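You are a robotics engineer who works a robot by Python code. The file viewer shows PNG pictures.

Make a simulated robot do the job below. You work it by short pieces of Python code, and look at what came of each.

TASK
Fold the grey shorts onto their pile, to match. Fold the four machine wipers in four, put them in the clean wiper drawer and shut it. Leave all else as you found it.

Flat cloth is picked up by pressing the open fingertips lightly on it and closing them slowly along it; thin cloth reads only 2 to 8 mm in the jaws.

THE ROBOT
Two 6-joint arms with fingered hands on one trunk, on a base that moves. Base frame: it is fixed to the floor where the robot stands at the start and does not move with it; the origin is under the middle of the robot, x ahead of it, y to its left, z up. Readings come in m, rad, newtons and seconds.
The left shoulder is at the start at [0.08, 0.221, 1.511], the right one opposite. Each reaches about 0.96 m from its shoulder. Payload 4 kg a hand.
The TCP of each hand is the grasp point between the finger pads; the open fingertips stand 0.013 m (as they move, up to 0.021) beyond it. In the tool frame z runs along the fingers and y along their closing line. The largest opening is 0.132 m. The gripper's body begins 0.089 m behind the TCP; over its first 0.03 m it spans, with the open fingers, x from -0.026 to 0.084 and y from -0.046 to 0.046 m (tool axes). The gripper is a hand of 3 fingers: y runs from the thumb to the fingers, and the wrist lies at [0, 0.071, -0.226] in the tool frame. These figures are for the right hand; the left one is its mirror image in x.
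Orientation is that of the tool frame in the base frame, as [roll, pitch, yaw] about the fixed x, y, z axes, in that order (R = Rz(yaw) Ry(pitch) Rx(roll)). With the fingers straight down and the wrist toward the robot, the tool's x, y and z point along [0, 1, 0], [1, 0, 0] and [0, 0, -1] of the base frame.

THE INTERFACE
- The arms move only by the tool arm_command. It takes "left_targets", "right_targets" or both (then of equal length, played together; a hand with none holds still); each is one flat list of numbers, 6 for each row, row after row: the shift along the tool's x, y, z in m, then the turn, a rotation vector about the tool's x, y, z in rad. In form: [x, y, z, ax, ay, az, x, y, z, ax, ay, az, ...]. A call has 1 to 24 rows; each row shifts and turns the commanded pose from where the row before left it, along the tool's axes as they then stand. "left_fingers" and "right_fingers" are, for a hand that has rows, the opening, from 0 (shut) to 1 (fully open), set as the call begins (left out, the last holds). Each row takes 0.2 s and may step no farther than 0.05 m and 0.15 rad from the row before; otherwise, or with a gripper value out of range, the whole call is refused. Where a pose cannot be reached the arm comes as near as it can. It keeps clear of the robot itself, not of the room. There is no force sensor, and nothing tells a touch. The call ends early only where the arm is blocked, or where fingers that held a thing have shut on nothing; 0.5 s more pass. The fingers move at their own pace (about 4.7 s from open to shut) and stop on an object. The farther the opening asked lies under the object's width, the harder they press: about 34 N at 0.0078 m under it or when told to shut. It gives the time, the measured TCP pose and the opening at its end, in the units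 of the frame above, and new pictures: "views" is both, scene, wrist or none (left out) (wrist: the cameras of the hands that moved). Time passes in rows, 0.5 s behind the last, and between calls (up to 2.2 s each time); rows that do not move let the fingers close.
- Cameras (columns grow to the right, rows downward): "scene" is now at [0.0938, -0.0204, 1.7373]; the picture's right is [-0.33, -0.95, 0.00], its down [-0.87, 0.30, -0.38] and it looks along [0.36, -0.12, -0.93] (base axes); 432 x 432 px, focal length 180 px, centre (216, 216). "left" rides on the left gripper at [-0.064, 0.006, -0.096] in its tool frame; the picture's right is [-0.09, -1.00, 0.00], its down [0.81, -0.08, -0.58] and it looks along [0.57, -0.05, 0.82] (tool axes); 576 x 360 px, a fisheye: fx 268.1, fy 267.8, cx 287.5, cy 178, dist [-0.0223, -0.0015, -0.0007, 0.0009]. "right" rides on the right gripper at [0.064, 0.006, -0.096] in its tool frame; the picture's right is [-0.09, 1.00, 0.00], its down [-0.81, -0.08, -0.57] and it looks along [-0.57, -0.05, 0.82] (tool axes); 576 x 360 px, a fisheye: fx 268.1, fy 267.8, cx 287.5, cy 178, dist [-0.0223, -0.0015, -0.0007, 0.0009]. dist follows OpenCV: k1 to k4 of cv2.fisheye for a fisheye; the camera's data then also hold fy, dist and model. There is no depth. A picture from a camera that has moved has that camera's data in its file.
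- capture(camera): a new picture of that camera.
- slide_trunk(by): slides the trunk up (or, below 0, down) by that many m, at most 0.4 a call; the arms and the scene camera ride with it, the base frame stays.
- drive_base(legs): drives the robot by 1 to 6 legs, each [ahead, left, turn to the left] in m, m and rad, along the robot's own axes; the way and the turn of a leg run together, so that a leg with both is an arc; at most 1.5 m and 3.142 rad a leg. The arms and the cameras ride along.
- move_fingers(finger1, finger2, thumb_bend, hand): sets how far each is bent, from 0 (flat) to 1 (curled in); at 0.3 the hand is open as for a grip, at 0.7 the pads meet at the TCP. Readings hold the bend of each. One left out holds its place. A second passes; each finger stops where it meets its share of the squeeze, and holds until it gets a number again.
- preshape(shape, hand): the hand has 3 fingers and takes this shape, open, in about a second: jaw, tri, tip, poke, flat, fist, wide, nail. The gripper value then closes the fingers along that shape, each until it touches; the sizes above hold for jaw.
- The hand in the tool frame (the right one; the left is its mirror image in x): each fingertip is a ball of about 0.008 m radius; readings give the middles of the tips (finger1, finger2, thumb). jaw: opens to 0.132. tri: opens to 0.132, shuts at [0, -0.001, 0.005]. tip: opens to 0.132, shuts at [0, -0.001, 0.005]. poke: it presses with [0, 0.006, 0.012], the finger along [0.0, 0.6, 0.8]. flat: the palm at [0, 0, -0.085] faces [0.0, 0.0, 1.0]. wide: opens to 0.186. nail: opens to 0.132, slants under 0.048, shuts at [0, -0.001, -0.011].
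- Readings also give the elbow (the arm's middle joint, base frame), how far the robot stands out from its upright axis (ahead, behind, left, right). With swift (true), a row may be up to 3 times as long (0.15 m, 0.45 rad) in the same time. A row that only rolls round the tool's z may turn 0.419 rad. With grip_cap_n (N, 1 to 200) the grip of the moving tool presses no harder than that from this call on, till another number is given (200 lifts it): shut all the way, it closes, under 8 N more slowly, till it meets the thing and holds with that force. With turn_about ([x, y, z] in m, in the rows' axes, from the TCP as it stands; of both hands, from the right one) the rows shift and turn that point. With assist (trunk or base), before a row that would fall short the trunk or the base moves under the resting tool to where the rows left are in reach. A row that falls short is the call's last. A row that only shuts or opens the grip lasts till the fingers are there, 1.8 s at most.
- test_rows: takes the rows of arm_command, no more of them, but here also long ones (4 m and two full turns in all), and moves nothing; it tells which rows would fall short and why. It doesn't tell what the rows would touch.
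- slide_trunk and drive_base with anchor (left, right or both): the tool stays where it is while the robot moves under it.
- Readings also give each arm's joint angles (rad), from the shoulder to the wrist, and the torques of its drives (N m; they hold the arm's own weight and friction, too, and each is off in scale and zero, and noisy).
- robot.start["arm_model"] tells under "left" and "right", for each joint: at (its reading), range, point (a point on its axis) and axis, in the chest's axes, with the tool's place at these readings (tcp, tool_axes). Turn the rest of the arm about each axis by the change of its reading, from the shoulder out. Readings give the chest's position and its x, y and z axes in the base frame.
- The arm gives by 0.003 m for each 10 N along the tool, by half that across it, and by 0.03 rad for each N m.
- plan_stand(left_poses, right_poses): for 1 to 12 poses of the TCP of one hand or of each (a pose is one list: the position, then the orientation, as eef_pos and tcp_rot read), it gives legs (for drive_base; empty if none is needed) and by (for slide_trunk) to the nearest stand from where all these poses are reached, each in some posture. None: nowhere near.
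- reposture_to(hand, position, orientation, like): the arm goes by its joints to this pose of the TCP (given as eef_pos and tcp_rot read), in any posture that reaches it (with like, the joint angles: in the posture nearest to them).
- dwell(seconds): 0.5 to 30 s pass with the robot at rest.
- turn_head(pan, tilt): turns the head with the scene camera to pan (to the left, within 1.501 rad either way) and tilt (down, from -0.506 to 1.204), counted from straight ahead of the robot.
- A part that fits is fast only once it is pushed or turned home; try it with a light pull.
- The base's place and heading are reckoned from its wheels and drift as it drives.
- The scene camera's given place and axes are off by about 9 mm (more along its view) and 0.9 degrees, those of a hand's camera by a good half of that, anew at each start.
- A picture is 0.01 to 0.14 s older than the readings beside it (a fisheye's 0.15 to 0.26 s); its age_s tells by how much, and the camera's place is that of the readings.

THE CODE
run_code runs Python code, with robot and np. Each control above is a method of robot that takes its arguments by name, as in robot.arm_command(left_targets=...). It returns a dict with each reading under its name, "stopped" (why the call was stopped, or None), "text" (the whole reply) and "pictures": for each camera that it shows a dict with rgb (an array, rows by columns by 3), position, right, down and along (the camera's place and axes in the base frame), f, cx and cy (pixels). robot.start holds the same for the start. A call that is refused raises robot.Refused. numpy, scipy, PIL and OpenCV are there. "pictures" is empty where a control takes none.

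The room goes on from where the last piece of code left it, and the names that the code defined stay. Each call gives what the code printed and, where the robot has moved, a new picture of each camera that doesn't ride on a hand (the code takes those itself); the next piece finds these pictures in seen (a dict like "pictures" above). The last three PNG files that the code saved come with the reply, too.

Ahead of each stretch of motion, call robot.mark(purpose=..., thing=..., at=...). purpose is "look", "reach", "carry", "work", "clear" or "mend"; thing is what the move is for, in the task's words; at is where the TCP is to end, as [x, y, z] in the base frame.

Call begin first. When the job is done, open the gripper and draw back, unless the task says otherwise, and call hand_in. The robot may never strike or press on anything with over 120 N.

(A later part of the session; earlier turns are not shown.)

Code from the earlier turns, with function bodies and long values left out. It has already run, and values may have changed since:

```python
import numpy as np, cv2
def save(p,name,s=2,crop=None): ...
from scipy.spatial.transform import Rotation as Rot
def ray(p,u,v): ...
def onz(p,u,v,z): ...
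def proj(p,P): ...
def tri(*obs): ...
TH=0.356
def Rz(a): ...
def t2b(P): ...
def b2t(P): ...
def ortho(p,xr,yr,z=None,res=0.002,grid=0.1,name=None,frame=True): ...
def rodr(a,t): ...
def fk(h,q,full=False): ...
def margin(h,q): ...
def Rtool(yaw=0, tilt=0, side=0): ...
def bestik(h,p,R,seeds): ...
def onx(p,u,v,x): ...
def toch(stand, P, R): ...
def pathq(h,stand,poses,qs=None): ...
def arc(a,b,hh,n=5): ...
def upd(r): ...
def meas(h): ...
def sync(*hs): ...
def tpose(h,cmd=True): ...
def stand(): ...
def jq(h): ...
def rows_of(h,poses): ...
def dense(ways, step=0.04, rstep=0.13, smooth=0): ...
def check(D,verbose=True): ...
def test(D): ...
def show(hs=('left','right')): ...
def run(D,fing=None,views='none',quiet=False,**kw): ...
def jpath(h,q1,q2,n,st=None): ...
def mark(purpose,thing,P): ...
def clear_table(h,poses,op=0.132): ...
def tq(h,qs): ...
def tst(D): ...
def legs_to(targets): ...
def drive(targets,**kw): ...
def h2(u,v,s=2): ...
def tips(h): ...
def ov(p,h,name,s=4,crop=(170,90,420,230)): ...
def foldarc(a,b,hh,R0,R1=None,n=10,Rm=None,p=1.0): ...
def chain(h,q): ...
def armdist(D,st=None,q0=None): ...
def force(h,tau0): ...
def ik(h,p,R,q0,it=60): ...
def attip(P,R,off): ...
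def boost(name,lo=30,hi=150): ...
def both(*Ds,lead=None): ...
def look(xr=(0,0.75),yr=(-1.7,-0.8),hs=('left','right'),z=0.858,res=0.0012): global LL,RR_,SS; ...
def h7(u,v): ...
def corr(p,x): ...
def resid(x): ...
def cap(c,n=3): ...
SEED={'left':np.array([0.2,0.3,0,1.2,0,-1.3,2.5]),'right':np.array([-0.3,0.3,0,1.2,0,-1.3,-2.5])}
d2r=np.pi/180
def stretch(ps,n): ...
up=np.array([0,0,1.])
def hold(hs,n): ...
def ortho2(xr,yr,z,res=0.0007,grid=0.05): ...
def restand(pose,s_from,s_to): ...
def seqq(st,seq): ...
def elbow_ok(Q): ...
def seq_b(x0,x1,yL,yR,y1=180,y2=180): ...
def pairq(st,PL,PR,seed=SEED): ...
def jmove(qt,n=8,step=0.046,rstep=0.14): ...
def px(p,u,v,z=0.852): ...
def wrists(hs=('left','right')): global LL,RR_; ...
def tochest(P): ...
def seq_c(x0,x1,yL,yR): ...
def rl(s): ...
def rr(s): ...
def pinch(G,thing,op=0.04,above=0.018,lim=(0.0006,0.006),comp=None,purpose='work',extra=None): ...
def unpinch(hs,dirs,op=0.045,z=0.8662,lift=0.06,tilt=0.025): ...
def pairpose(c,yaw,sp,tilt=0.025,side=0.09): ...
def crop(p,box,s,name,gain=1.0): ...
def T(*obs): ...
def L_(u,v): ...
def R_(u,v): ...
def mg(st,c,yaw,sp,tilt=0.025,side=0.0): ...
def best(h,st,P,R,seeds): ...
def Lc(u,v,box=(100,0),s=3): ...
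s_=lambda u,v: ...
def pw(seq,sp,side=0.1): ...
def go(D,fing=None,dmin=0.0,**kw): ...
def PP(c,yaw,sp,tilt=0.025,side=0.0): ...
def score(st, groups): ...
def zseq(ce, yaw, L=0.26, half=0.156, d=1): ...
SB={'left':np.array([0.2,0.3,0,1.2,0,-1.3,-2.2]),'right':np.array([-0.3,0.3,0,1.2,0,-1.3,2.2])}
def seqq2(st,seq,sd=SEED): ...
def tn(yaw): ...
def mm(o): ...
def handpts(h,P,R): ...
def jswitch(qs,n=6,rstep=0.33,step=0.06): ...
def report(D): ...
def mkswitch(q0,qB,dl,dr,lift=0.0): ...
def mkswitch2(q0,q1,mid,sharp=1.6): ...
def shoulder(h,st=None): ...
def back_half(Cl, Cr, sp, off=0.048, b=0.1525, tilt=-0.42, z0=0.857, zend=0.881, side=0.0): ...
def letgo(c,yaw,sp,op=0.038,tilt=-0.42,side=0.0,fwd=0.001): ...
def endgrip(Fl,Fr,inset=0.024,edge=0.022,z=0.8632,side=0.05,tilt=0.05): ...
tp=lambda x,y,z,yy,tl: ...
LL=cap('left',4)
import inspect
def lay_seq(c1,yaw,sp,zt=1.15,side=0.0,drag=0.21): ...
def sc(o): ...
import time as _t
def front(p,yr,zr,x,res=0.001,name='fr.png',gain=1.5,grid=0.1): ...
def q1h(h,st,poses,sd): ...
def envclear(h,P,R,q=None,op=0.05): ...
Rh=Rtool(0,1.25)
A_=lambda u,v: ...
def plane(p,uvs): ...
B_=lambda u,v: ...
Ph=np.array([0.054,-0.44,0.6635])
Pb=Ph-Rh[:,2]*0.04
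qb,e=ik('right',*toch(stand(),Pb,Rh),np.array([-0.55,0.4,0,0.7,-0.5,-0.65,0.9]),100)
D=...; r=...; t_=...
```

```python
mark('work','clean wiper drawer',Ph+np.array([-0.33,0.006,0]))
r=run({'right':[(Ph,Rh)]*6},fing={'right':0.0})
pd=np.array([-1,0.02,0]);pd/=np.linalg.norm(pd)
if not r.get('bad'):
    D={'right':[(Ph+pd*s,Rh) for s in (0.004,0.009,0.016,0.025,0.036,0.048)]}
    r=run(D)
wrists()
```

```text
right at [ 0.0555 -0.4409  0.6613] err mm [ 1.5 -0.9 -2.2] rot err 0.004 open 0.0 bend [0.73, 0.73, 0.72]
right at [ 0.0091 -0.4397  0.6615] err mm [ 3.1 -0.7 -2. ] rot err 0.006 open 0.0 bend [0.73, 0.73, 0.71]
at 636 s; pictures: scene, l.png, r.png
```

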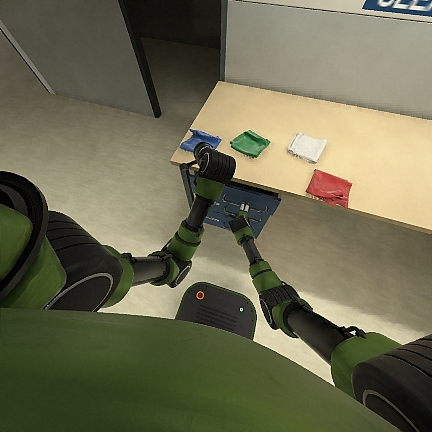

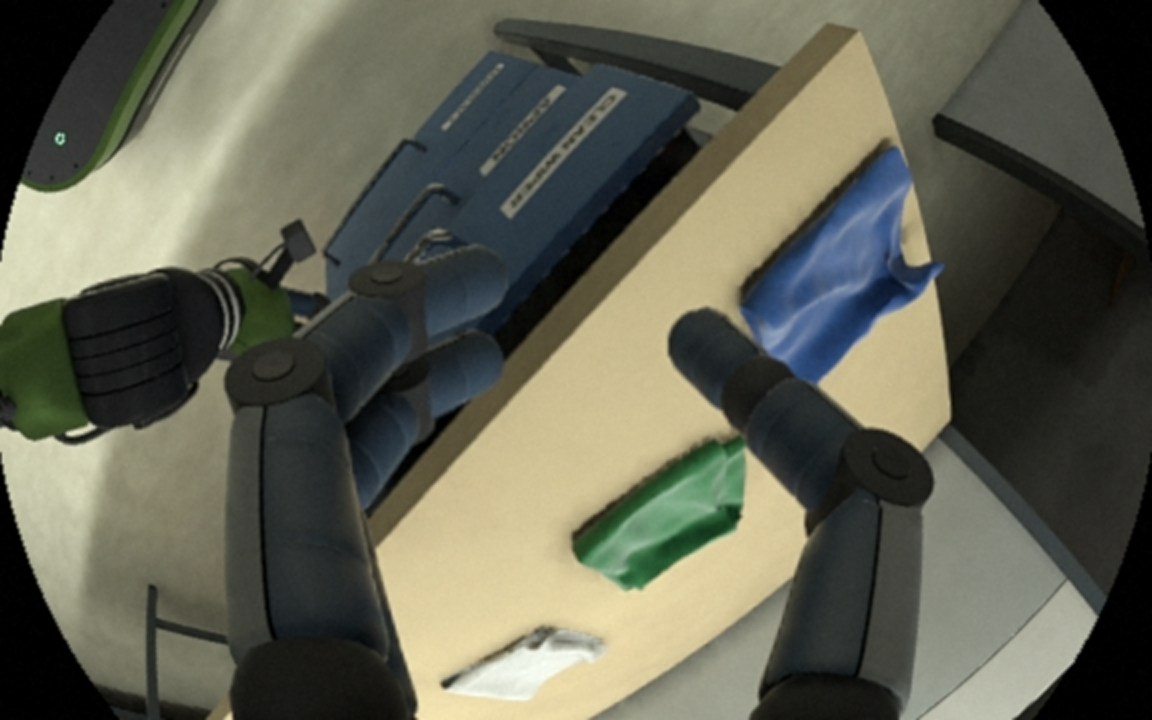

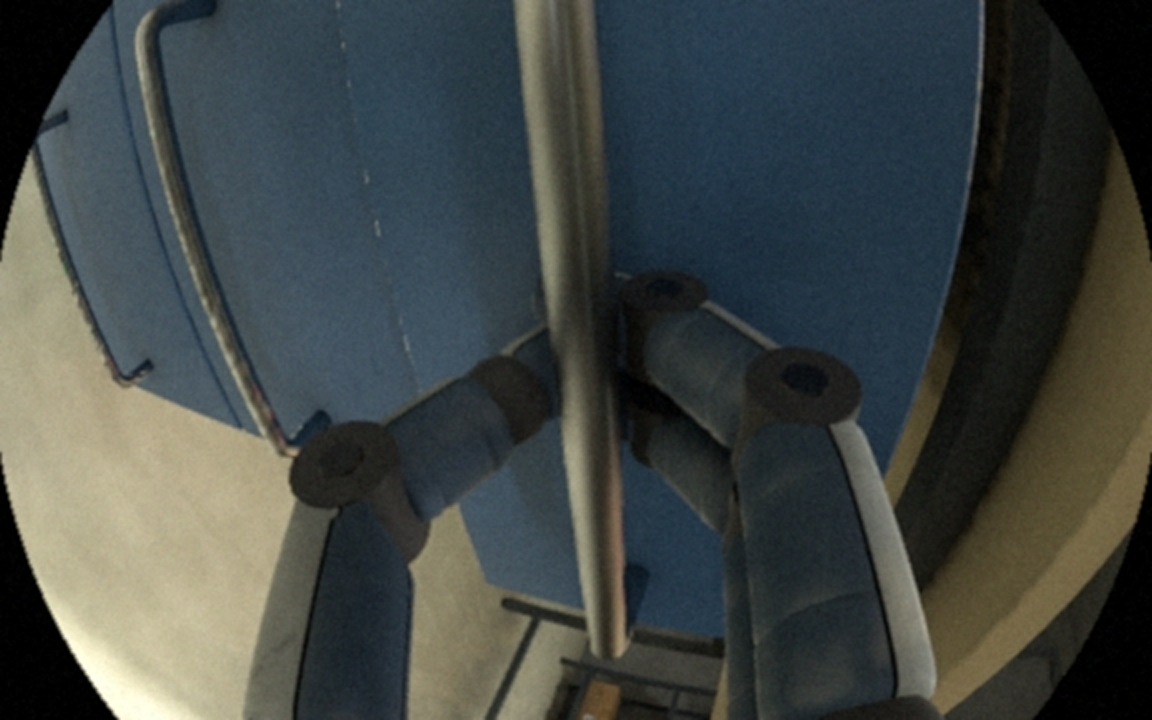

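```python
Ph2=Ph-up*0.0018
D={'right':[(Ph2+pd*s,Rh) for s in (0.065,0.088,0.112,0.136,0.16,0.184,0.208,0.23,0.248,0.26)]}
r=go(D|{'left':[tpose('left')]*10},dmin=0.12) if False else None
t_=tst(D);print(t_)
if t_.startswith('every') and check(D): r=run(D)
wrists();SS=cap('scene');crop(SS,(140,130,340,300),5,'s.png',1.4)
```

```text
every row is in reach
right 10 rows, min margin 0.828 at 9, max dq 0.07 end q [-1.04 -0.22  0.    1.59 -0.52 -1.13  1.21]
right at [-0.2031 -0.4342  0.6606] err mm [ 2.9  0.6 -1.1] rot err 0.005 open 0.0 bend [0.73, 0.73, 0.71]
at 638 s; pictures: scene, l.png, r.png, s.png
```

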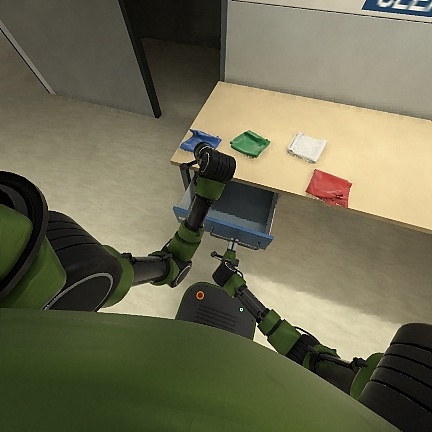

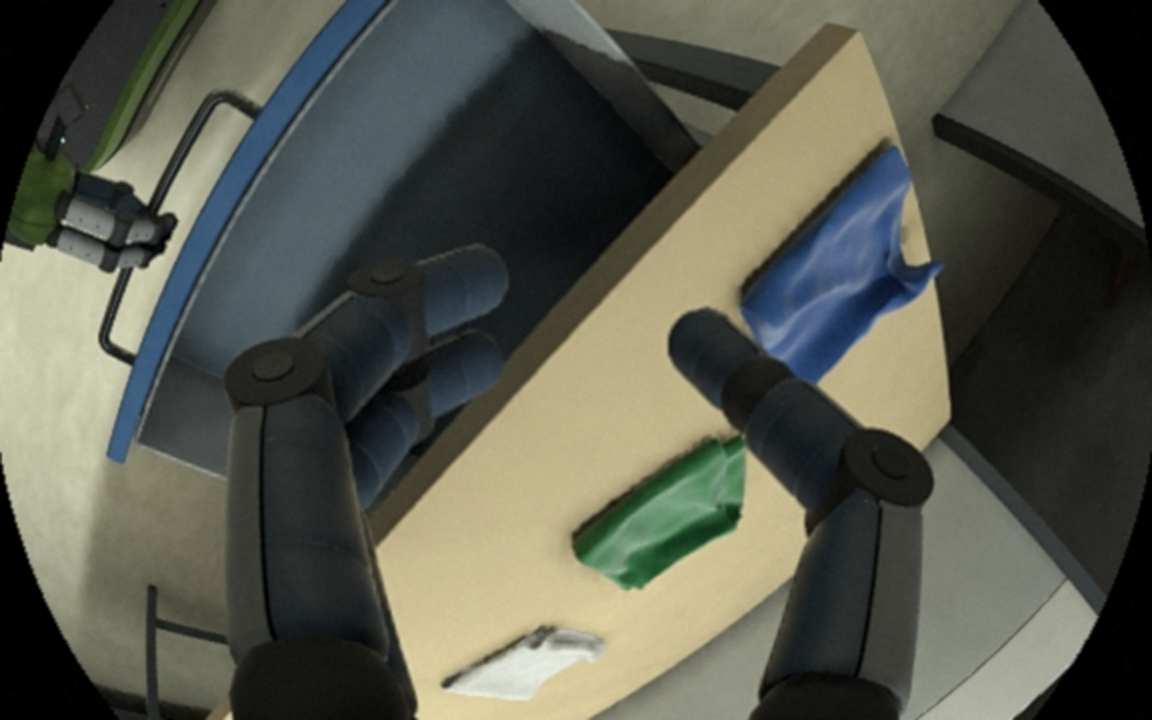

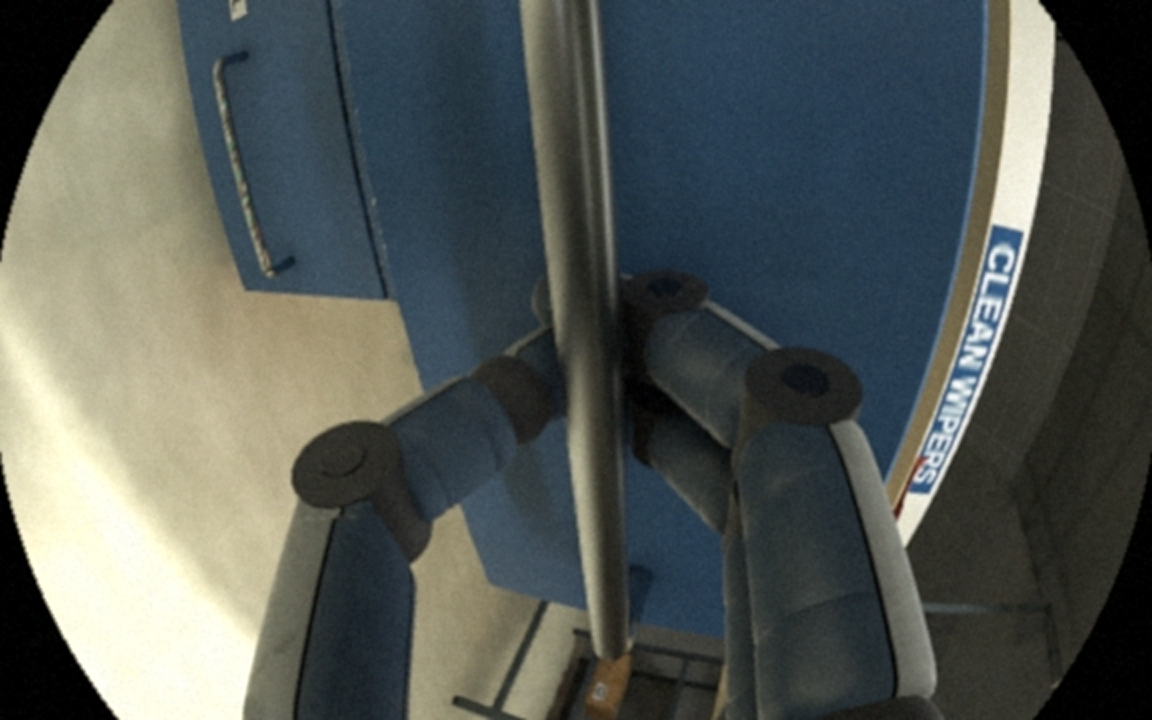

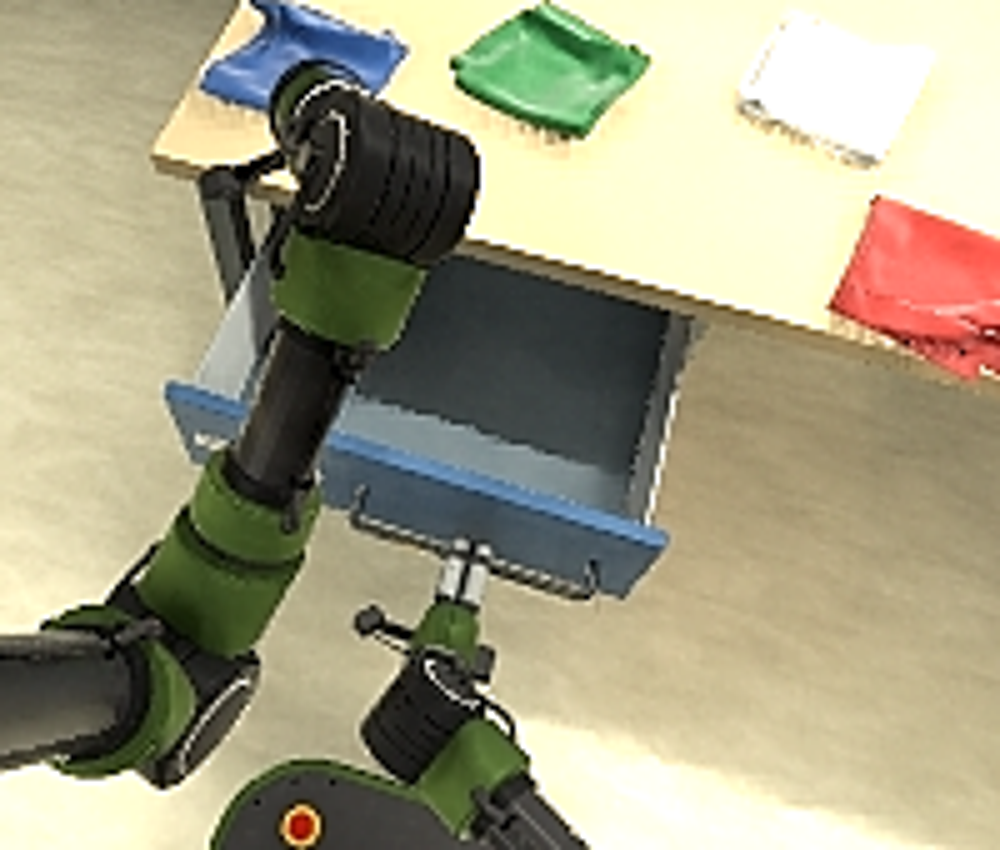

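```python
s=0.26;Ph2=Ph-up*0.0025
print(tst({'right':[(Ph2+pd*x,Rh) for x in (0.3,0.34,0.37)]}))
while s<0.365:
    s+=0.018
    D={'right':[(Ph2+pd*s,Rh)]}
    if not tst(D).startswith('every'): s-=0.018;break
    r=run(D,quiet=True)
    e=(tpose('right',False)[0]-tpose('right')[0]);print(round(s,3),(e*1000).round(1))
    if r.get('bad') or e[0]>0.0055: break
wrists(('left',));SS=cap('scene');crop(SS,(140,130,340,300),5,'s.png',1.4)
```

```text
every row is in reach
0.278 [ 2.1  0.6 -0.8]
0.296 [ 2.6  0.7 -1.1]
0.314 [ 2.6  0.9 -1.3]
0.332 [ 2.4  0.9 -1.3]
0.35 [ 1.9  1.  -1.4]
0.368 [ 2.2  1.1 -1.4]
at 643 s; pictures: scene, l.png, s.png
```

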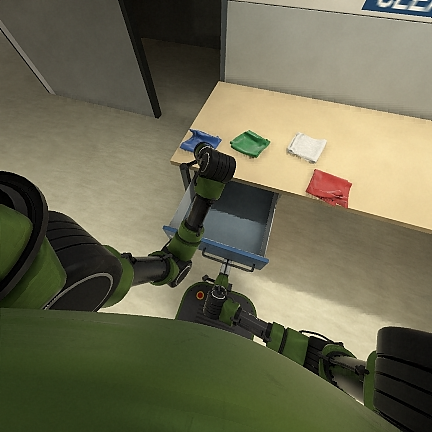

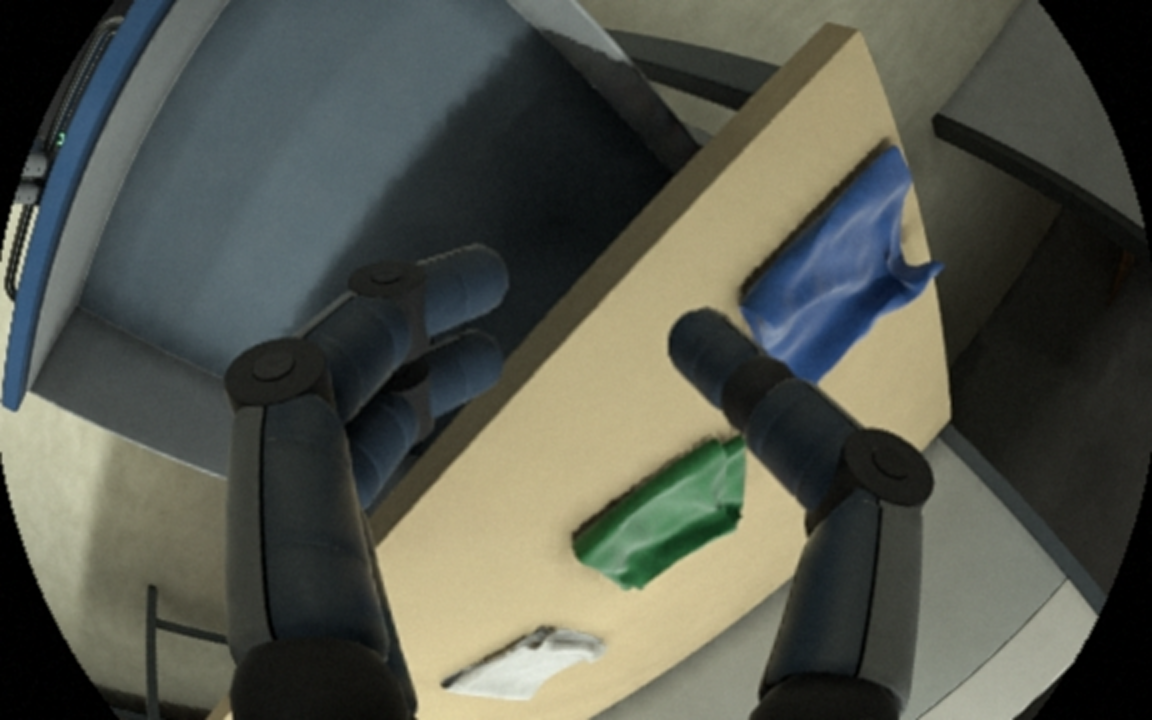

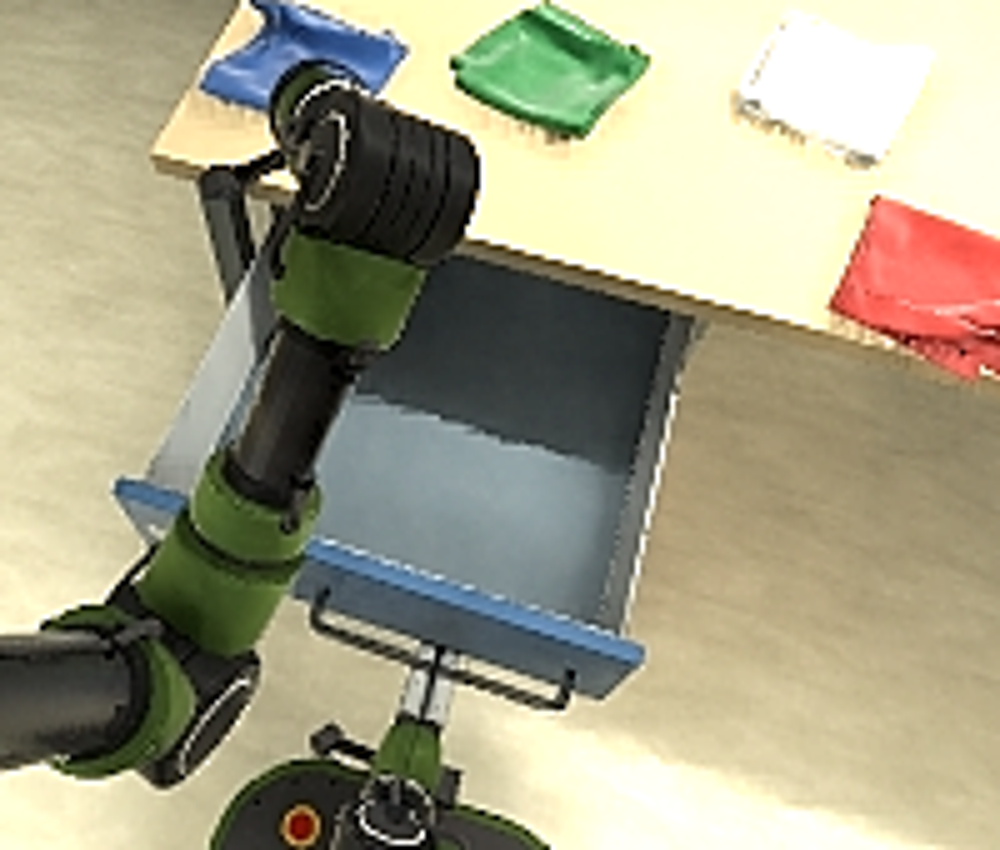

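```python
def movetri(p,uv0,uv1,d):
    o,d0=ray(p,*h2(*uv0));_,d1=ray(p,*h2(*uv1));o=b2t(o);d0=d0@Rz(TH);d1=d1@Rz(TH)
    s,res,_,_=np.linalg.lstsq(np.c_[d1,-d0],d,rcond=None);return (o+d1*s[0]).round(3),np.sqrt(res).round(4)
dd=pd*0.1087
print('floor FR',movetri(LL,(172,357),(80,306),dd))
print('wall top FR',movetri(LL,(138,442),(32,391),dd))
print('front top right inner',movetri(LL,(124,462),(17,409),dd))
print('front top right outer',movetri(LL,(108,457),(3,404),dd))
zf=0.60
for z in (0.59,0.6,0.61):
    print(z,'left floor edge',px(LL,505,0,z).round(3),px(LL,670,172,z).round(3),'front floor edge',px(LL,228,2,z).round(3),px(LL,80,306,z).round(3),'right',px(LL,225,380,z).round(3))
for z in (0.71,0.72,0.73): print(z,'left wall top',px(LL,577,0,z).round(3),px(LL,697,147,z).round(3),'right wall top',px(LL,225,477,z).round(3))
print('table edge',[px(LL,u,v,0.8505).round(3) for u,v in [(858,30),(600,320),(377,547)]],[px(LL,u,v,0.82).round(3) for u,v in [(830,24),(370,515)]])
ortho(SS,(-0.4,0.5),(-0.95,0.05),res=0.0011,name='o.png',z=0.745);None
```

```text
floor FR (array([-0.244, -0.549,  0.633]), array([0.0038]))
wall top FR (array([-0.253, -0.576,  0.729]), array([0.0009]))
front top right inner (array([-0.261, -0.584,  0.746]), array([0.0023]))
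front top right outer (array([-0.277, -0.588,  0.746]), array([0.0018]))
0.59 left floor edge [-0.053 -0.128  0.59 ] [ 0.209 -0.136  0.59 ] front floor edge [-0.246 -0.263  0.59 ] [-0.253 -0.581  0.59 ] right [-0.067 -0.589  0.59 ]
0.6 left floor edge [-0.055 -0.131  0.6  ] [ 0.201 -0.138  0.6  ] front floor edge [-0.245 -0.263  0.6  ] [-0.25  -0.574  0.6  ] right [-0.069 -0.581  0.6  ]
0.61 left floor edge [-0.058 -0.133  0.61 ] [ 0.193 -0.14   0.61 ] front floor edge [-0.243 -0.262  0.61 ] [-0.248 -0.566  0.61 ] right [-0.071 -0.573  0.61 ]
0.71 left wall top [-0.043 -0.119  0.71 ] [ 0.119 -0.127  0.71 ] right wall top [-0.052 -0.603  0.71 ]
0.72 left wall top [-0.046 -0.122  0.72 ] [ 0.111 -0.13   0.72 ] right wall top [-0.055 -0.592  0.72 ]
0.73 left wall top [-0.049 -0.125  0.73 ] [ 0.103 -0.133  0.73 ] right wall top [-0.058 -0.582  0.73 ]
table edge [array([ 0.036, -0.035,  0.85 ]), array([ 0.037, -0.268,  0.85 ]), array([ 0.022, -0.478,  0.85 ])] [array([ 0.043, -0.028,  0.82 ]), array([ 0.024, -0.48 ,  0.82 ])]
at 643 s; pictures: o.png
```

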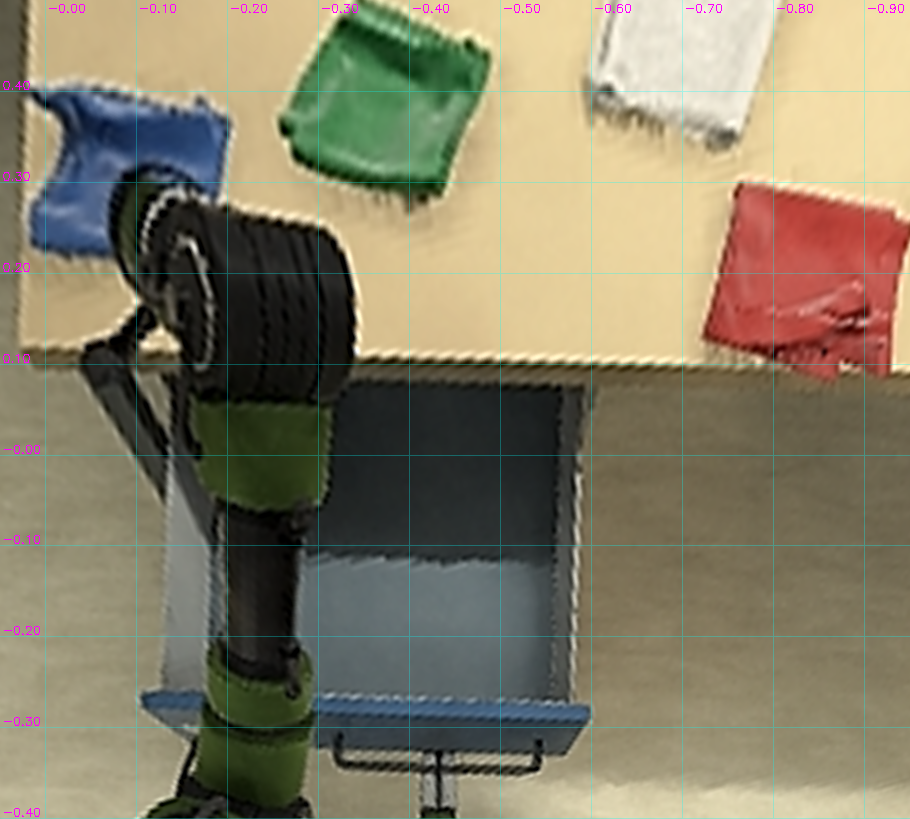

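```python
Ph2=Ph-up*0.0035
print(tst({'right':[(Ph2+pd*x,Rh) for x in (0.39,0.41,0.43,0.445)]}))
mark('work','clean wiper drawer',Ph2+pd*0.435)
while s<0.43:
    s+=0.016
    D={'right':[(Ph2+pd*s,Rh)]}
    if not tst(D).startswith('every'): s-=0.016;print('reach');break
    r=run(D,quiet=True)
    e=(tpose('right',False)[0]-tpose('right')[0]);print(round(s,3),(e*1000).round(1))
    if r.get('bad') or e[0]>0.005: break
SS=cap('scene');crop(SS,(140,130,340,300),5,'s.png',1.4);wrists(('left',))
```

```text
every row is in reach
0.384 [ 1.7  1.2 -1. ]
0.4 [ 2.2  1.2 -0.9]
0.416 [ 1.5  1.2 -0.9]
0.432 [11.5  0.8 -1.9]
at 645 s; pictures: scene, s.png, l.png
```

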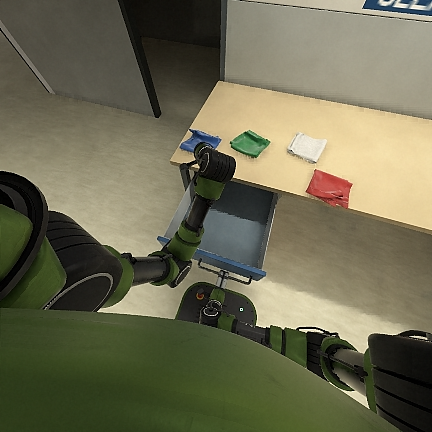

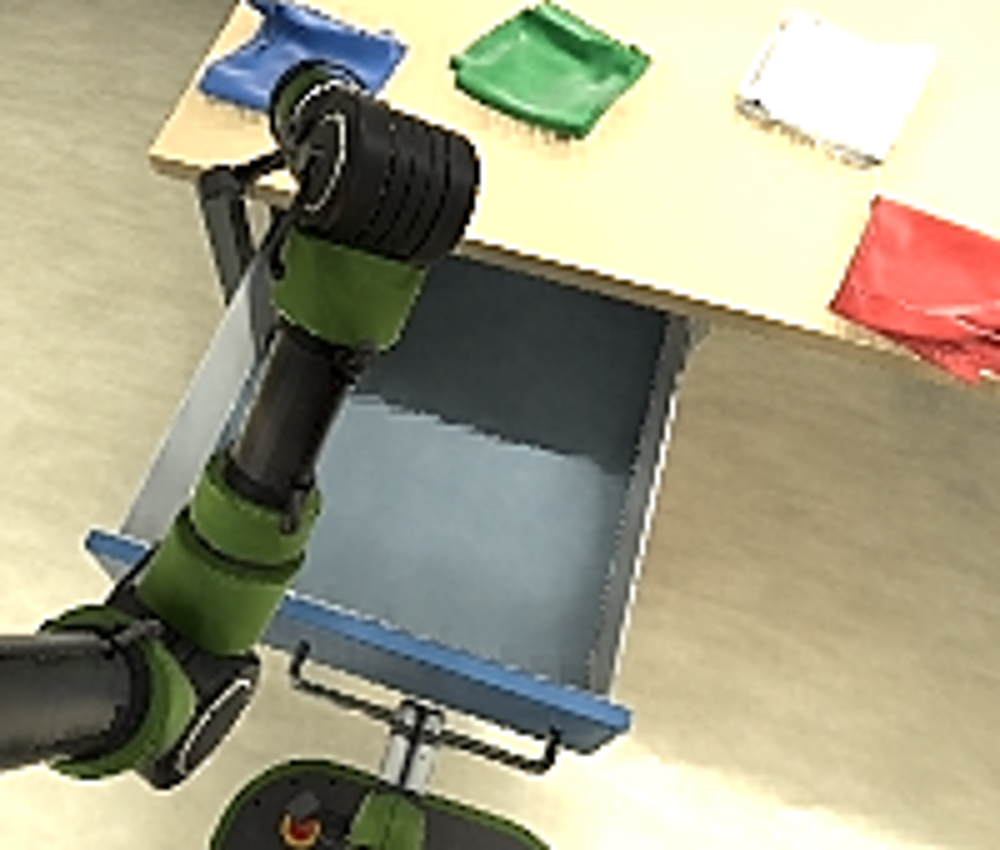

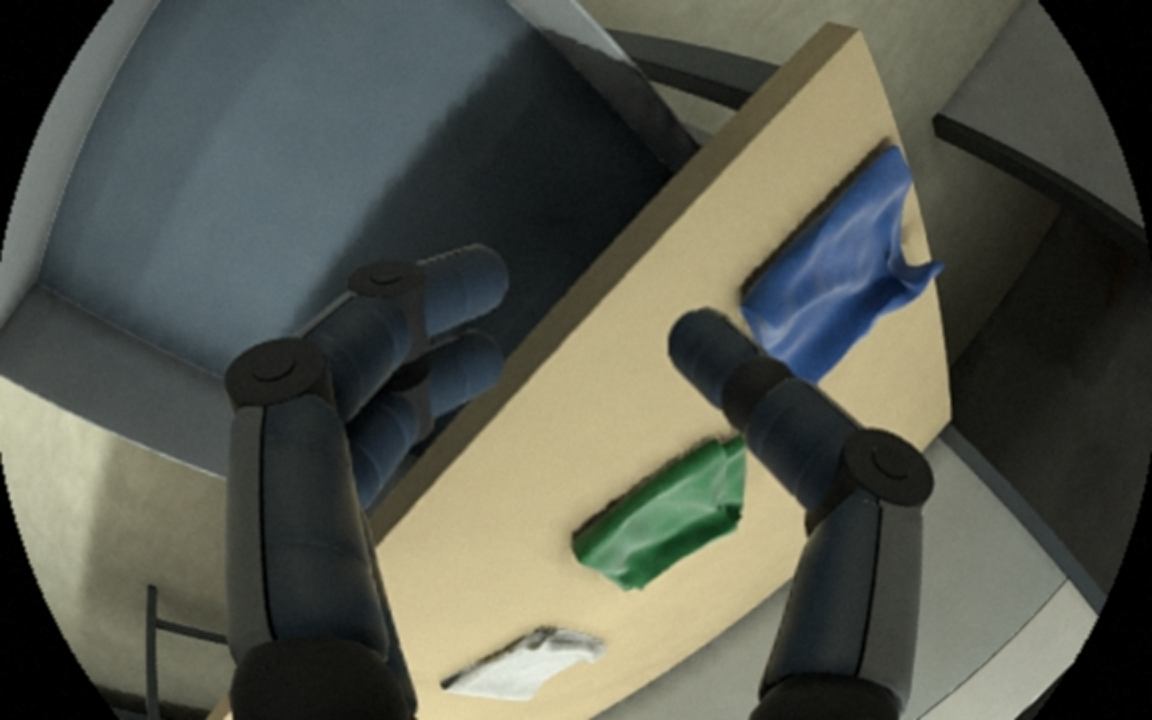

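```python
Pq=Ph-up*0.0045+pd*0.419
mark('clear','clean wiper drawer',Pq-Rh[:,2]*0.035)
D={'right':[(Pq,Rh)]*7+[(Pq-Rh[:,2]*0.012,Rh),(Pq-Rh[:,2]*0.035,Rh)]}
t_=tst(D);print(t_)
r=run({'right':D['right'] if t_.startswith('every') else D['right'][:7]},fing={'right':0.038})
SM={'left':SB['left'],'right':SEED['right']}
def layA(y,sp=0.088,yaw=180): return [PP([x,y,z],yaw,sp,tl,0.03) for x,z,tl in [(-0.06,1.03,-0.4),(-0.01,0.745,-0.8),(-0.06,0.70,-0.6),(-0.11,0.655,-0.45),(-0.145,0.618,-0.35)]]
def layB(y,sp=0.088,yaw=180): return [PP([x,y,z],yaw,sp,tl,0.03) for x,z,tl in [(-0.1,1.03,-0.3),(-0.25,0.9,-0.1),(-0.29,0.75,0.0),(-0.24,0.70,0.1),(-0.19,0.655,0.2),(-0.155,0.618,0.3)]]
def pk(c,yaw,sp=0.088): return [PP([c[0],c[1],0.865],yaw,sp,0.025,0.03),PP([c[0]-0.02,c[1],1.03],yaw,sp,-0.3,0.03)]
def f(o): return ' '.join('--' if x is None else '%.2f/%.1f/%.2f'%x for x in o)
for cz_ in (1.28,):
    for st in [(-0.5,-0.2,0),(-0.5,-0.25,0),(-0.52,-0.3,0.1),(-0.5,-0.15,-0.1)]:
        st=(*st,cz_);print(st,'blue',f(seqq2(st,pk((0.125,-0.125),176),SM)),'|',f(seqq2(st,layA(-0.272),SM)))
    for st in [(-0.46,-0.3,0),(-0.46,-0.25,0),(-0.48,-0.2,-0.15),(-0.48,-0.3,-0.15)]:
        st=(*st,cz_);print(st,'green',f(seqq2(st,pk((0.2,-0.36),163),SM)),'|',f(seqq2(st,layA(-0.434),SM)))
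    for st in [(-0.43,-0.5,0),(-0.43,-0.45,-0.2),(-0.45,-0.4,-0.3),(-0.55,-0.3,0),(-0.6,-0.28,0)]:
        st=(*st,cz_);print(st,'white',f(seqq2(st,pk((0.26,-0.635),168),SM)),'|',f(seqq2(st,layB(-0.272),SM)))
    for st in [(-0.47,-0.7,0),(-0.47,-0.6,-0.2),(-0.47,-0.5,-0.3),(-0.55,-0.45,0),(-0.6,-0.43,0)]:
        st=(*st,cz_);print(st,'red',f(seqq2(st,pk((0.15,-0.78),170),SM)),'|',f(seqq2(st,layB(-0.434),SM)))
```

```text
every row is in reach
right at [-0.3979 -0.4316  0.6679] err mm [ 0.3  0.  -2.1] rot err 0.005 open 0.0381 bend [0.59, 0.59, 0.59]
(-0.5, -0.2, 0, 1.28) blue -- -- | -- 0.68/1.7/0.09 0.66/1.7/0.09 0.64/1.7/0.09 0.63/1.6/0.09
(-0.5, -0.25, 0, 1.28) blue -- -- | -- 0.73/1.8/0.09 0.71/1.8/0.09 0.72/1.8/0.09 0.71/1.7/0.09
(-0.52, -0.3, 0.1, 1.28) blue -- -- | 0.03/2.5/0.09 0.78/1.8/0.09 0.76/1.8/0.09 0.79/1.8/0.09 0.79/1.7/0.09
(-0.5, -0.15, -0.1, 1.28) blue 0.05/1.5/0.09 0.01/1.9/0.09 | -- 0.69/1.6/0.09 0.67/1.7/0.09 0.65/1.6/0.09 0.63/1.6/0.09
(-0.46, -0.3, 0, 1.28) green -- -- | -- 0.59/1.6/0.09 0.53/1.6/0.09 0.48/1.6/0.09 0.47/1.5/0.09
(-0.46, -0.25, 0, 1.28) green 0.03/1.3/0.09 0.01/1.8/0.09 | -- 0.58/1.5/0.09 0.52/1.5/0.09 0.47/1.5/0.09 0.45/1.4/0.09
(-0.48, -0.2, -0.15, 1.28) green 0.09/1.2/0.09 0.07/1.8/0.09 | -- 0.68/1.4/0.09 0.65/1.4/0.09 0.62/1.4/0.09 0.61/1.3/0.09
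(-0.48, -0.3, -0.15, 1.28) green -- -- | -- 0.67/1.7/0.09 0.65/1.7/0.09 0.62/1.6/0.09 0.60/1.6/0.09
(-0.43, -0.5, 0, 1.28) white 0.15/1.1/0.09 0.09/1.6/0.09 | -- -- -- -- -- --
(-0.43, -0.45, -0.2, 1.28) white 0.09/1.2/0.09 0.05/1.7/0.09 | -- -- -- -- -- --
(-0.45, -0.4, -0.3, 1.28) white 0.03/1.1/0.09 0.00/1.6/0.09 | -- -- -- 0.13/1.9/0.09 -- --
(-0.55, -0.3, 0, 1.28) white -- -- | 0.01/2.5/0.09 -- 0.23/2.2/0.09 0.45/2.0/0.09 0.42/1.8/0.09 0.33/1.6/0.09
(-0.6, -0.28, 0, 1.28) white -- -- | 0.10/2.4/0.09 0.04/2.5/0.09 0.32/2.2/0.09 0.51/2.0/0.09 0.40/1.7/0.09 0.33/1.4/0.09
(-0.47, -0.7, 0, 1.28) red 0.13/1.5/0.09 0.09/2.0/0.09 | -- -- -- -- -- --
(-0.47, -0.6, -0.2, 1.28) red 0.05/1.5/0.09 0.01/1.9/0.09 | -- -- -- -- -- --
(-0.47, -0.5, -0.3, 1.28) red -- -- | -- -- 0.11/2.2/0.09 0.25/2.0/0.09 0.43/1.7/0.09 0.31/1.5/0.09
(-0.55, -0.45, 0, 1.28) red -- -- | 0.03/2.5/0.09 -- 0.25/2.3/0.09 0.46/2.1/0.09 0.46/1.8/0.09 0.37/1.6/0.09
(-0.6, -0.43, 0, 1.28) red -- -- | 0.11/2.4/0.09 0.04/2.5/0.09 0.33/2.2/0.09 0.52/2.0/0.09 0.41/1.7/0.09 0.34/1.4/0.09
at 648 s; pictures: scene
```

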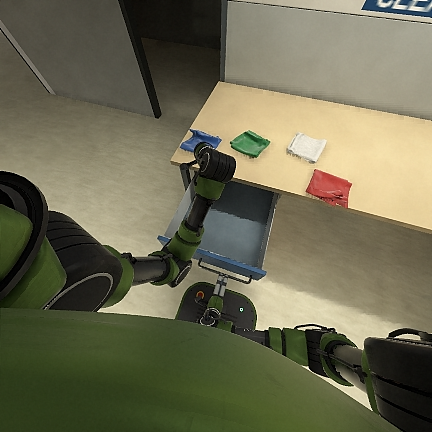

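```python
def layA(y,sp=0.088,yaw=180): return [PP([x,y,z],yaw,sp,tl,0.03) for x,z,tl in [(-0.02,1.02,-0.3),(-0.01,0.745,-0.75),(-0.145,0.618,-0.35)]]
def layB(y,sp=0.088,yaw=180): return [PP([x,y,z],yaw,sp,tl,0.03) for x,z,tl in [(-0.03,1.02,-0.2),(-0.25,0.82,0.0),(-0.29,0.75,0.0),(-0.155,0.618,0.3)]]
def colclear(st):
    X=np.array([[-0.07,y] for y in np.linspace(-0.13,0.13,7)]+[[-0.25,0.13],[-0.25,-0.13]])@Rz(st[2])[:2,:2].T+st[:2]
    return np.linalg.norm(np.maximum(0,np.maximum(np.array([-0.38,-0.61])-X,X-np.array([0.1,-0.1]))),axis=1).min()
def seqs(st,seq,sd):
    m=9
    for PL,PR in seq:
        o=pairq(st,PL,PR,sd)
        if o is None: return -1
        sd=o[2];m=min(m,o[0],0.35*min(sd['left'][3],sd['right'][3]))
        if o[1]<0.078: return -0.5
    return m
picks={'blue':pk((0.125,-0.125),175),'green':pk((0.2,-0.36),162),'white':pk((0.26,-0.635),167),'red':pk((0.15,-0.78),170)}
lays={'RL':layA(-0.272),'RR':layA(-0.434),'FL':layB(-0.272),'FR':layB(-0.434)}
t0_=_t.time();RES={}
for cz_ in (1.36,):
  for x in (-0.42,-0.52):
    for y in (-0.4,-0.5,-0.6,-0.7,-0.8,-0.9):
      for hd in (0.1,0.4,0.7):
        st=(x,y,hd,cz_)
        if colclear(st)<0.07: continue
        RES[st]={k:seqs(st,v,SEED) for k,v in (picks|lays).items()}
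        if _t.time()-t0_>50: break
for st,v in RES.items():
    if max(v.values())>0.05: print(st,' '.join('%s %.2f'%(k,m) for k,m in v.items() if m>0))
print(_t.time()-t0_,len(RES))
```

```text
(-0.42, -0.4, 0.1, 1.36) blue 0.11
(-0.42, -0.5, 0.1, 1.36) blue 0.19 green 0.08
(-0.42, -0.6, 0.1, 1.36) green 0.24
(-0.42, -0.6, 0.4, 1.36) green 0.26 RL 0.16
(-0.42, -0.6, 0.7, 1.36) blue 0.25 green 0.18 RL 0.15
(-0.42, -0.7, 0.4, 1.36) green 0.33 RR 0.04
(-0.42, -0.8, 0.1, 1.36) white 0.06
(-0.42, -0.8, 0.4, 1.36) white 0.08
(-0.42, -0.8, 0.7, 1.36) RR 0.18
(-0.42, -0.9, 0.4, 1.36) white 0.24
(-0.52, -0.4, 0.1, 1.36) blue 0.10
(-0.52, -0.4, 0.4, 1.36) blue 0.09
(-0.52, -0.5, 0.1, 1.36) green 0.13
(-0.52, -0.5, 0.4, 1.36) blue 0.22
(-0.52, -0.6, 0.4, 1.36) RL 0.11 FL 0.09
(-0.52, -0.6, 0.7, 1.36) RL 0.12 FL 0.10
(-0.52, -0.8, 0.7, 1.36) RR 0.19 FR 0.16
6.235733509063721 32
at 648 s; pictures: none, as the robot has not moved
```

```python
def PT(c,yaw,sp,tilt,side=0.04,toe=0):
    (a,_),(b,_)=PP(c,yaw,sp,tilt,side)
    return (a,Rtool((yaw+toe)*d2r,tilt,side)),(b,Rtool((yaw-toe)*d2r,tilt,-side))
def pk(c,yaw,sp=0.09,toe=3): return [PT([c[0],c[1],0.865],yaw,sp,0.025,0.05,toe),PT([c[0]-0.03,c[1],1.02],yaw,sp,-0.15,0.05,toe)]
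picks={'blue':pk((0.125,-0.125),175),'green':pk((0.2,-0.36),162),'white':pk((0.26,-0.635),167),'red':pk((0.15,-0.78),170)}
t0_=_t.time()
for cz_ in (1.28,1.35):
  RES={}
  for x in (-0.42,-0.47,-0.54,-0.6):
    for y in np.arange(-0.05,-0.76,-0.07):
      for hd in (0.0,-0.2):
        st=(x,round(y,2),hd,cz_)
        if colclear(st)<0.07: continue
        RES[st]={k:seqs(st,v,SM) for k,v in (picks|lays).items()}
  for k,l in [('blue','RL'),('green','RR'),('white','FL'),('red','FR'),('white','FR'),('red','FL')]:
    o=sorted([(round(min(v[k],v[l]),2),st) for st,v in RES.items()])[::-1][:2];print(cz_,k,l,o)
  for k in list(picks)+list(lays):
    print('   ',k,sorted([(round(v[k],2),st[:3]) for st,v in RES.items()])[::-1][:4])
print(_t.time()-t0_)
```

```text
1.28 blue RL [(np.float64(0.0), (-0.54, np.float64(-0.19), 0.0, 1.28)), (-1, (-0.42, np.float64(-0.05), 0.0, 1.28))]
1.28 green RR [(-1, (-0.42, np.float64(-0.05), 0.0, 1.28)), (-1, (-0.42, np.float64(-0.05), -0.2, 1.28))]
1.28 white FL [(-1, (-0.42, np.float64(-0.05), 0.0, 1.28)), (-1, (-0.42, np.float64(-0.05), -0.2, 1.28))]
1.28 red FR [(-1, (-0.42, np.float64(-0.05), 0.0, 1.28)), (-1, (-0.42, np.float64(-0.05), -0.2, 1.28))]
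1.28 white FR [(np.float64(0.0), (-0.47, np.float64(-0.4), -0.2, 1.28)), (np.float64(0.0), (-0.47, np.float64(-0.47), 0.0, 1.28))]
1.28 red FL [(-1, (-0.42, np.float64(-0.05), 0.0, 1.28)), (-1, (-0.42, np.float64(-0.05), -0.2, 1.28))]
    blue [(np.float64(0.15), (-0.6, np.float64(-0.05), -0.2)), (np.float64(0.14), (-0.54, np.float64(-0.05), -0.2)), (np.float64(0.13), (-0.47, np.float64(-0.05), -0.2)), (np.float64(0.12), (-0.42, np.float64(-0.05), -0.2))]
    green [(np.float64(0.13), (-0.42, np.float64(-0.19), 0.0)), (np.float64(0.13), (-0.42, np.float64(-0.19), -0.2)), (np.float64(0.13), (-0.47, np.float64(-0.19), 0.0)), (np.float64(0.13), (-0.54, np.float64(-0.12), -0.2))]
    white [(np.float64(0.15), (-0.47, np.float64(-0.47), -0.2)), (np.float64(0.13), (-0.42, np.float64(-0.47), -0.2)), (np.float64(0.13), (-0.54, np.float64(-0.47), -0.2)), (np.float64(0.11), (-0.47, np.float64(-0.47), 0.0))]
    red [(np.float64(0.15), (-0.42, np.float64(-0.68), -0.2)), (np.float64(0.15), (-0.54, np.float64(-0.68), 0.0)), (np.float64(0.14), (-0.47, np.float64(-0.68), -0.2)), (np.float64(0.14), (-0.6, np.float64(-0.68), 0.0))]
    RL [(np.float64(0.12), (-0.54, np.float64(-0.26), -0.2)), (np.float64(0.11), (-0.54, np.float64(-0.26), 0.0)), (np.float64(0.11), (-0.6, np.float64(-0.26), -0.2)), (np.float64(0.1), (-0.6, np.float64(-0.26), 0.0))]
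    RR [(np.float64(0.09), (-0.54, np.float64(-0.4), -0.2)), (np.float64(0.08), (-0.54, np.float64(-0.4), 0.0)), (np.float64(0.08), (-0.6, np.float64(-0.4), -0.2)), (np.float64(0.07), (-0.54, np.float64(-0.47), 0.0))]
    FL [(np.float64(0.1), (-0.54, np.float64(-0.26), 0.0)), (np.float64(0.1), (-0.6, np.float64(-0.26), -0.2)), (np.float64(0.09), (-0.6, np.float64(-0.26), 0.0)), (np.float64(0.07), (-0.54, np.float64(-0.26), -0.2))]
    FR [(np.float64(0.08), (-0.54, np.float64(-0.4), -0.2)), (np.float64(0.08), (-0.6, np.float64(-0.4), -0.2)), (np.float64(0.07), (-0.54, np.float64(-0.4), 0.0)), (np.float64(0.07), (-0.54, np.float64(-0.47), 0.0))]
1.35 blue RL [(np.float64(0.02), (-0.42, np.float64(-0.19), -0.2, 1.35)), (np.float64(0.02), (-0.47, np.float64(-0.19), 0.0, 1.35))]
1.35 green RR [(-1, (-0.42, np.float64(-0.05), 0.0, 1.35)), (-1, (-0.42, np.float64(-0.05), -0.2, 1.35))]
1.35 white FL [(-1, (-0.42, np.float64(-0.05), 0.0, 1.35)), (-1, (-0.42, np.float64(-0.05), -0.2, 1.35))]
1.35 red FR [(-1, (-0.42, np.float64(-0.05), 0.0, 1.35)), (-1, (-0.42, np.float64(-0.05), -0.2, 1.35))]
1.35 white FR [(np.float64(0.07), (-0.47, np.float64(-0.4), -0.2, 1.35)), (np.float64(0.01), (-0.47, np.float64(-0.54), 0.0, 1.35))]
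1.35 red FL [(-1, (-0.42, np.float64(-0.05), 0.0, 1.35)), (-1, (-0.42, np.float64(-0.05), -0.2, 1.35))]
    blue [(np.float64(0.18), (-0.42, np.float64(-0.05), -0.2)), (np.float64(0.18), (-0.6, np.float64(-0.05), -0.2)), (np.float64(0.17), (-0.42, np.float64(-0.05), 0.0)), (np.float64(0.17), (-0.47, np.float64(-0.05), -0.2))]
    green [(np.float64(0.18), (-0.42, np.float64(-0.19), 0.0)), (np.float64(0.17), (-0.42, np.float64(-0.19), -0.2)), (np.float64(0.16), (-0.47, np.float64(-0.19), 0.0)), (np.float64(0.15), (-0.47, np.float64(-0.19), -0.2))]
    white [(np.float64(0.18), (-0.47, np.float64(-0.47), -0.2)), (np.float64(0.17), (-0.42, np.float64(-0.47), -0.2)), (np.float64(0.14), (-0.42, np.float64(-0.47), 0.0)), (np.float64(0.13), (-0.42, np.float64(-0.54), 0.0))]
    red [(np.float64(0.21), (-0.42, np.float64(-0.68), -0.2)), (np.float64(0.19), (-0.42, np.float64(-0.68), 0.0)), (np.float64(0.19), (-0.47, np.float64(-0.68), 0.0)), (np.float64(0.19), (-0.47, np.float64(-0.68), -0.2))]
    RL [(np.float64(0.19), (-0.54, np.float64(-0.26), 0.0)), (np.float64(0.18), (-0.54, np.float64(-0.26), -0.2)), (np.float64(0.17), (-0.6, np.float64(-0.26), -0.2)), (np.float64(0.16), (-0.6, np.float64(-0.26), 0.0))]
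    RR [(np.float64(0.15), (-0.54, np.float64(-0.4), 0.0)), (np.float64(0.15), (-0.54, np.float64(-0.4), -0.2)), (np.float64(0.15), (-0.54, np.float64(-0.47), 0.0)), (np.float64(0.13), (-0.6, np.float64(-0.4), -0.2))]
    FL [(np.float64(0.17), (-0.54, np.float64(-0.26), 0.0)), (np.float64(0.17), (-0.54, np.float64(-0.26), -0.2)), (np.float64(0.15), (-0.6, np.float64(-0.26), 0.0)), (np.float64(0.15), (-0.6, np.float64(-0.26), -0.2))]
    FR [(np.float64(0.14), (-0.54, np.float64(-0.4), -0.2)), (np.float64(0.13), (-0.54, np.float64(-0.4), 0.0)), (np.float64(0.13), (-0.54, np.float64(-0.47), 0.0)), (np.float64(0.12), (-0.54, np.float64(-0.47), -0.2))]
25.909680128097534
at 648 s; pictures: none, as the robot has not moved
```

```python
def bestyaw(st,c,tl,sp=0.09,ys=range(150,205,5),toe=3):
    o=[]
    for Y in ys:
        a=pairq(st,*PT(c,Y,sp,tl,0.05,toe),SM)
        o.append((round(float(a[0]),2) if a else -1,Y))
    return max(o)
def layA(y,sp=0.09,yaw=180): return [PT([x,y,z],yaw,sp,tl,0.05,0) for x,z,tl in [(-0.02,0.80,-0.65),(-0.01,0.745,-0.75),(-0.145,0.618,-0.35)]]
for cz_ in (1.32,):
    for st in [(-0.47,-0.08,-0.1),(-0.5,-0.1,-0.1),(-0.52,-0.1,-0.15),(-0.5,-0.12,0),(-0.54,-0.08,-0.2)]:
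        st=(*st,cz_);print(st,'blue %.2f lay %.2f'%(seqs(st,picks['blue'],SM),seqs(st,layA(-0.272),SM)),[bestyaw(st,c,-0.3) for c in ([0.0,-0.19,1.02],[-0.04,-0.24,0.92])])
    for st in [(-0.46,-0.19,-0.1),(-0.48,-0.19,-0.2),(-0.46,-0.21,0),(-0.5,-0.17,-0.2)]:
        st=(*st,cz_);print(st,'green %.2f lay %.2f'%(seqs(st,picks['green'],SM),seqs(st,layA(-0.434),SM)),[bestyaw(st,c,-0.3) for c in ([0.0,-0.40,1.02],[-0.04,-0.42,0.92])])
```

```text
(-0.47, -0.08, -0.1, 1.32) blue 0.18 lay -1.00 [(0.1, 160), (0.14, 150)]
(-0.5, -0.1, -0.1, 1.32) blue 0.14 lay -1.00 [(0.19, 170), (0.21, 155)]
(-0.52, -0.1, -0.15, 1.32) blue 0.13 lay -1.00 [(0.21, 170), (0.28, 160)]
(-0.5, -0.12, 0, 1.32) blue 0.12 lay -1.00 [(0.14, 170), (0.16, 160)]
(-0.54, -0.08, -0.2, 1.32) blue 0.15 lay -1.00 [(0.19, 170), (0.3, 165)]
(-0.46, -0.19, -0.1, 1.32) green 0.14 lay -1.00 [(0.02, 150), (0.08, 150)]
(-0.48, -0.19, -0.2, 1.32) green 0.13 lay -1.00 [(0.14, 155), (0.18, 150)]
(-0.46, -0.21, 0, 1.32) green 0.12 lay -1.00 [(-1, 200), (0.03, 150)]
(-0.5, -0.17, -0.2, 1.32) green 0.15 lay -1.00 [(0.19, 155), (0.23, 150)]
at 648 s; pictures: none, as the robot has not moved
```

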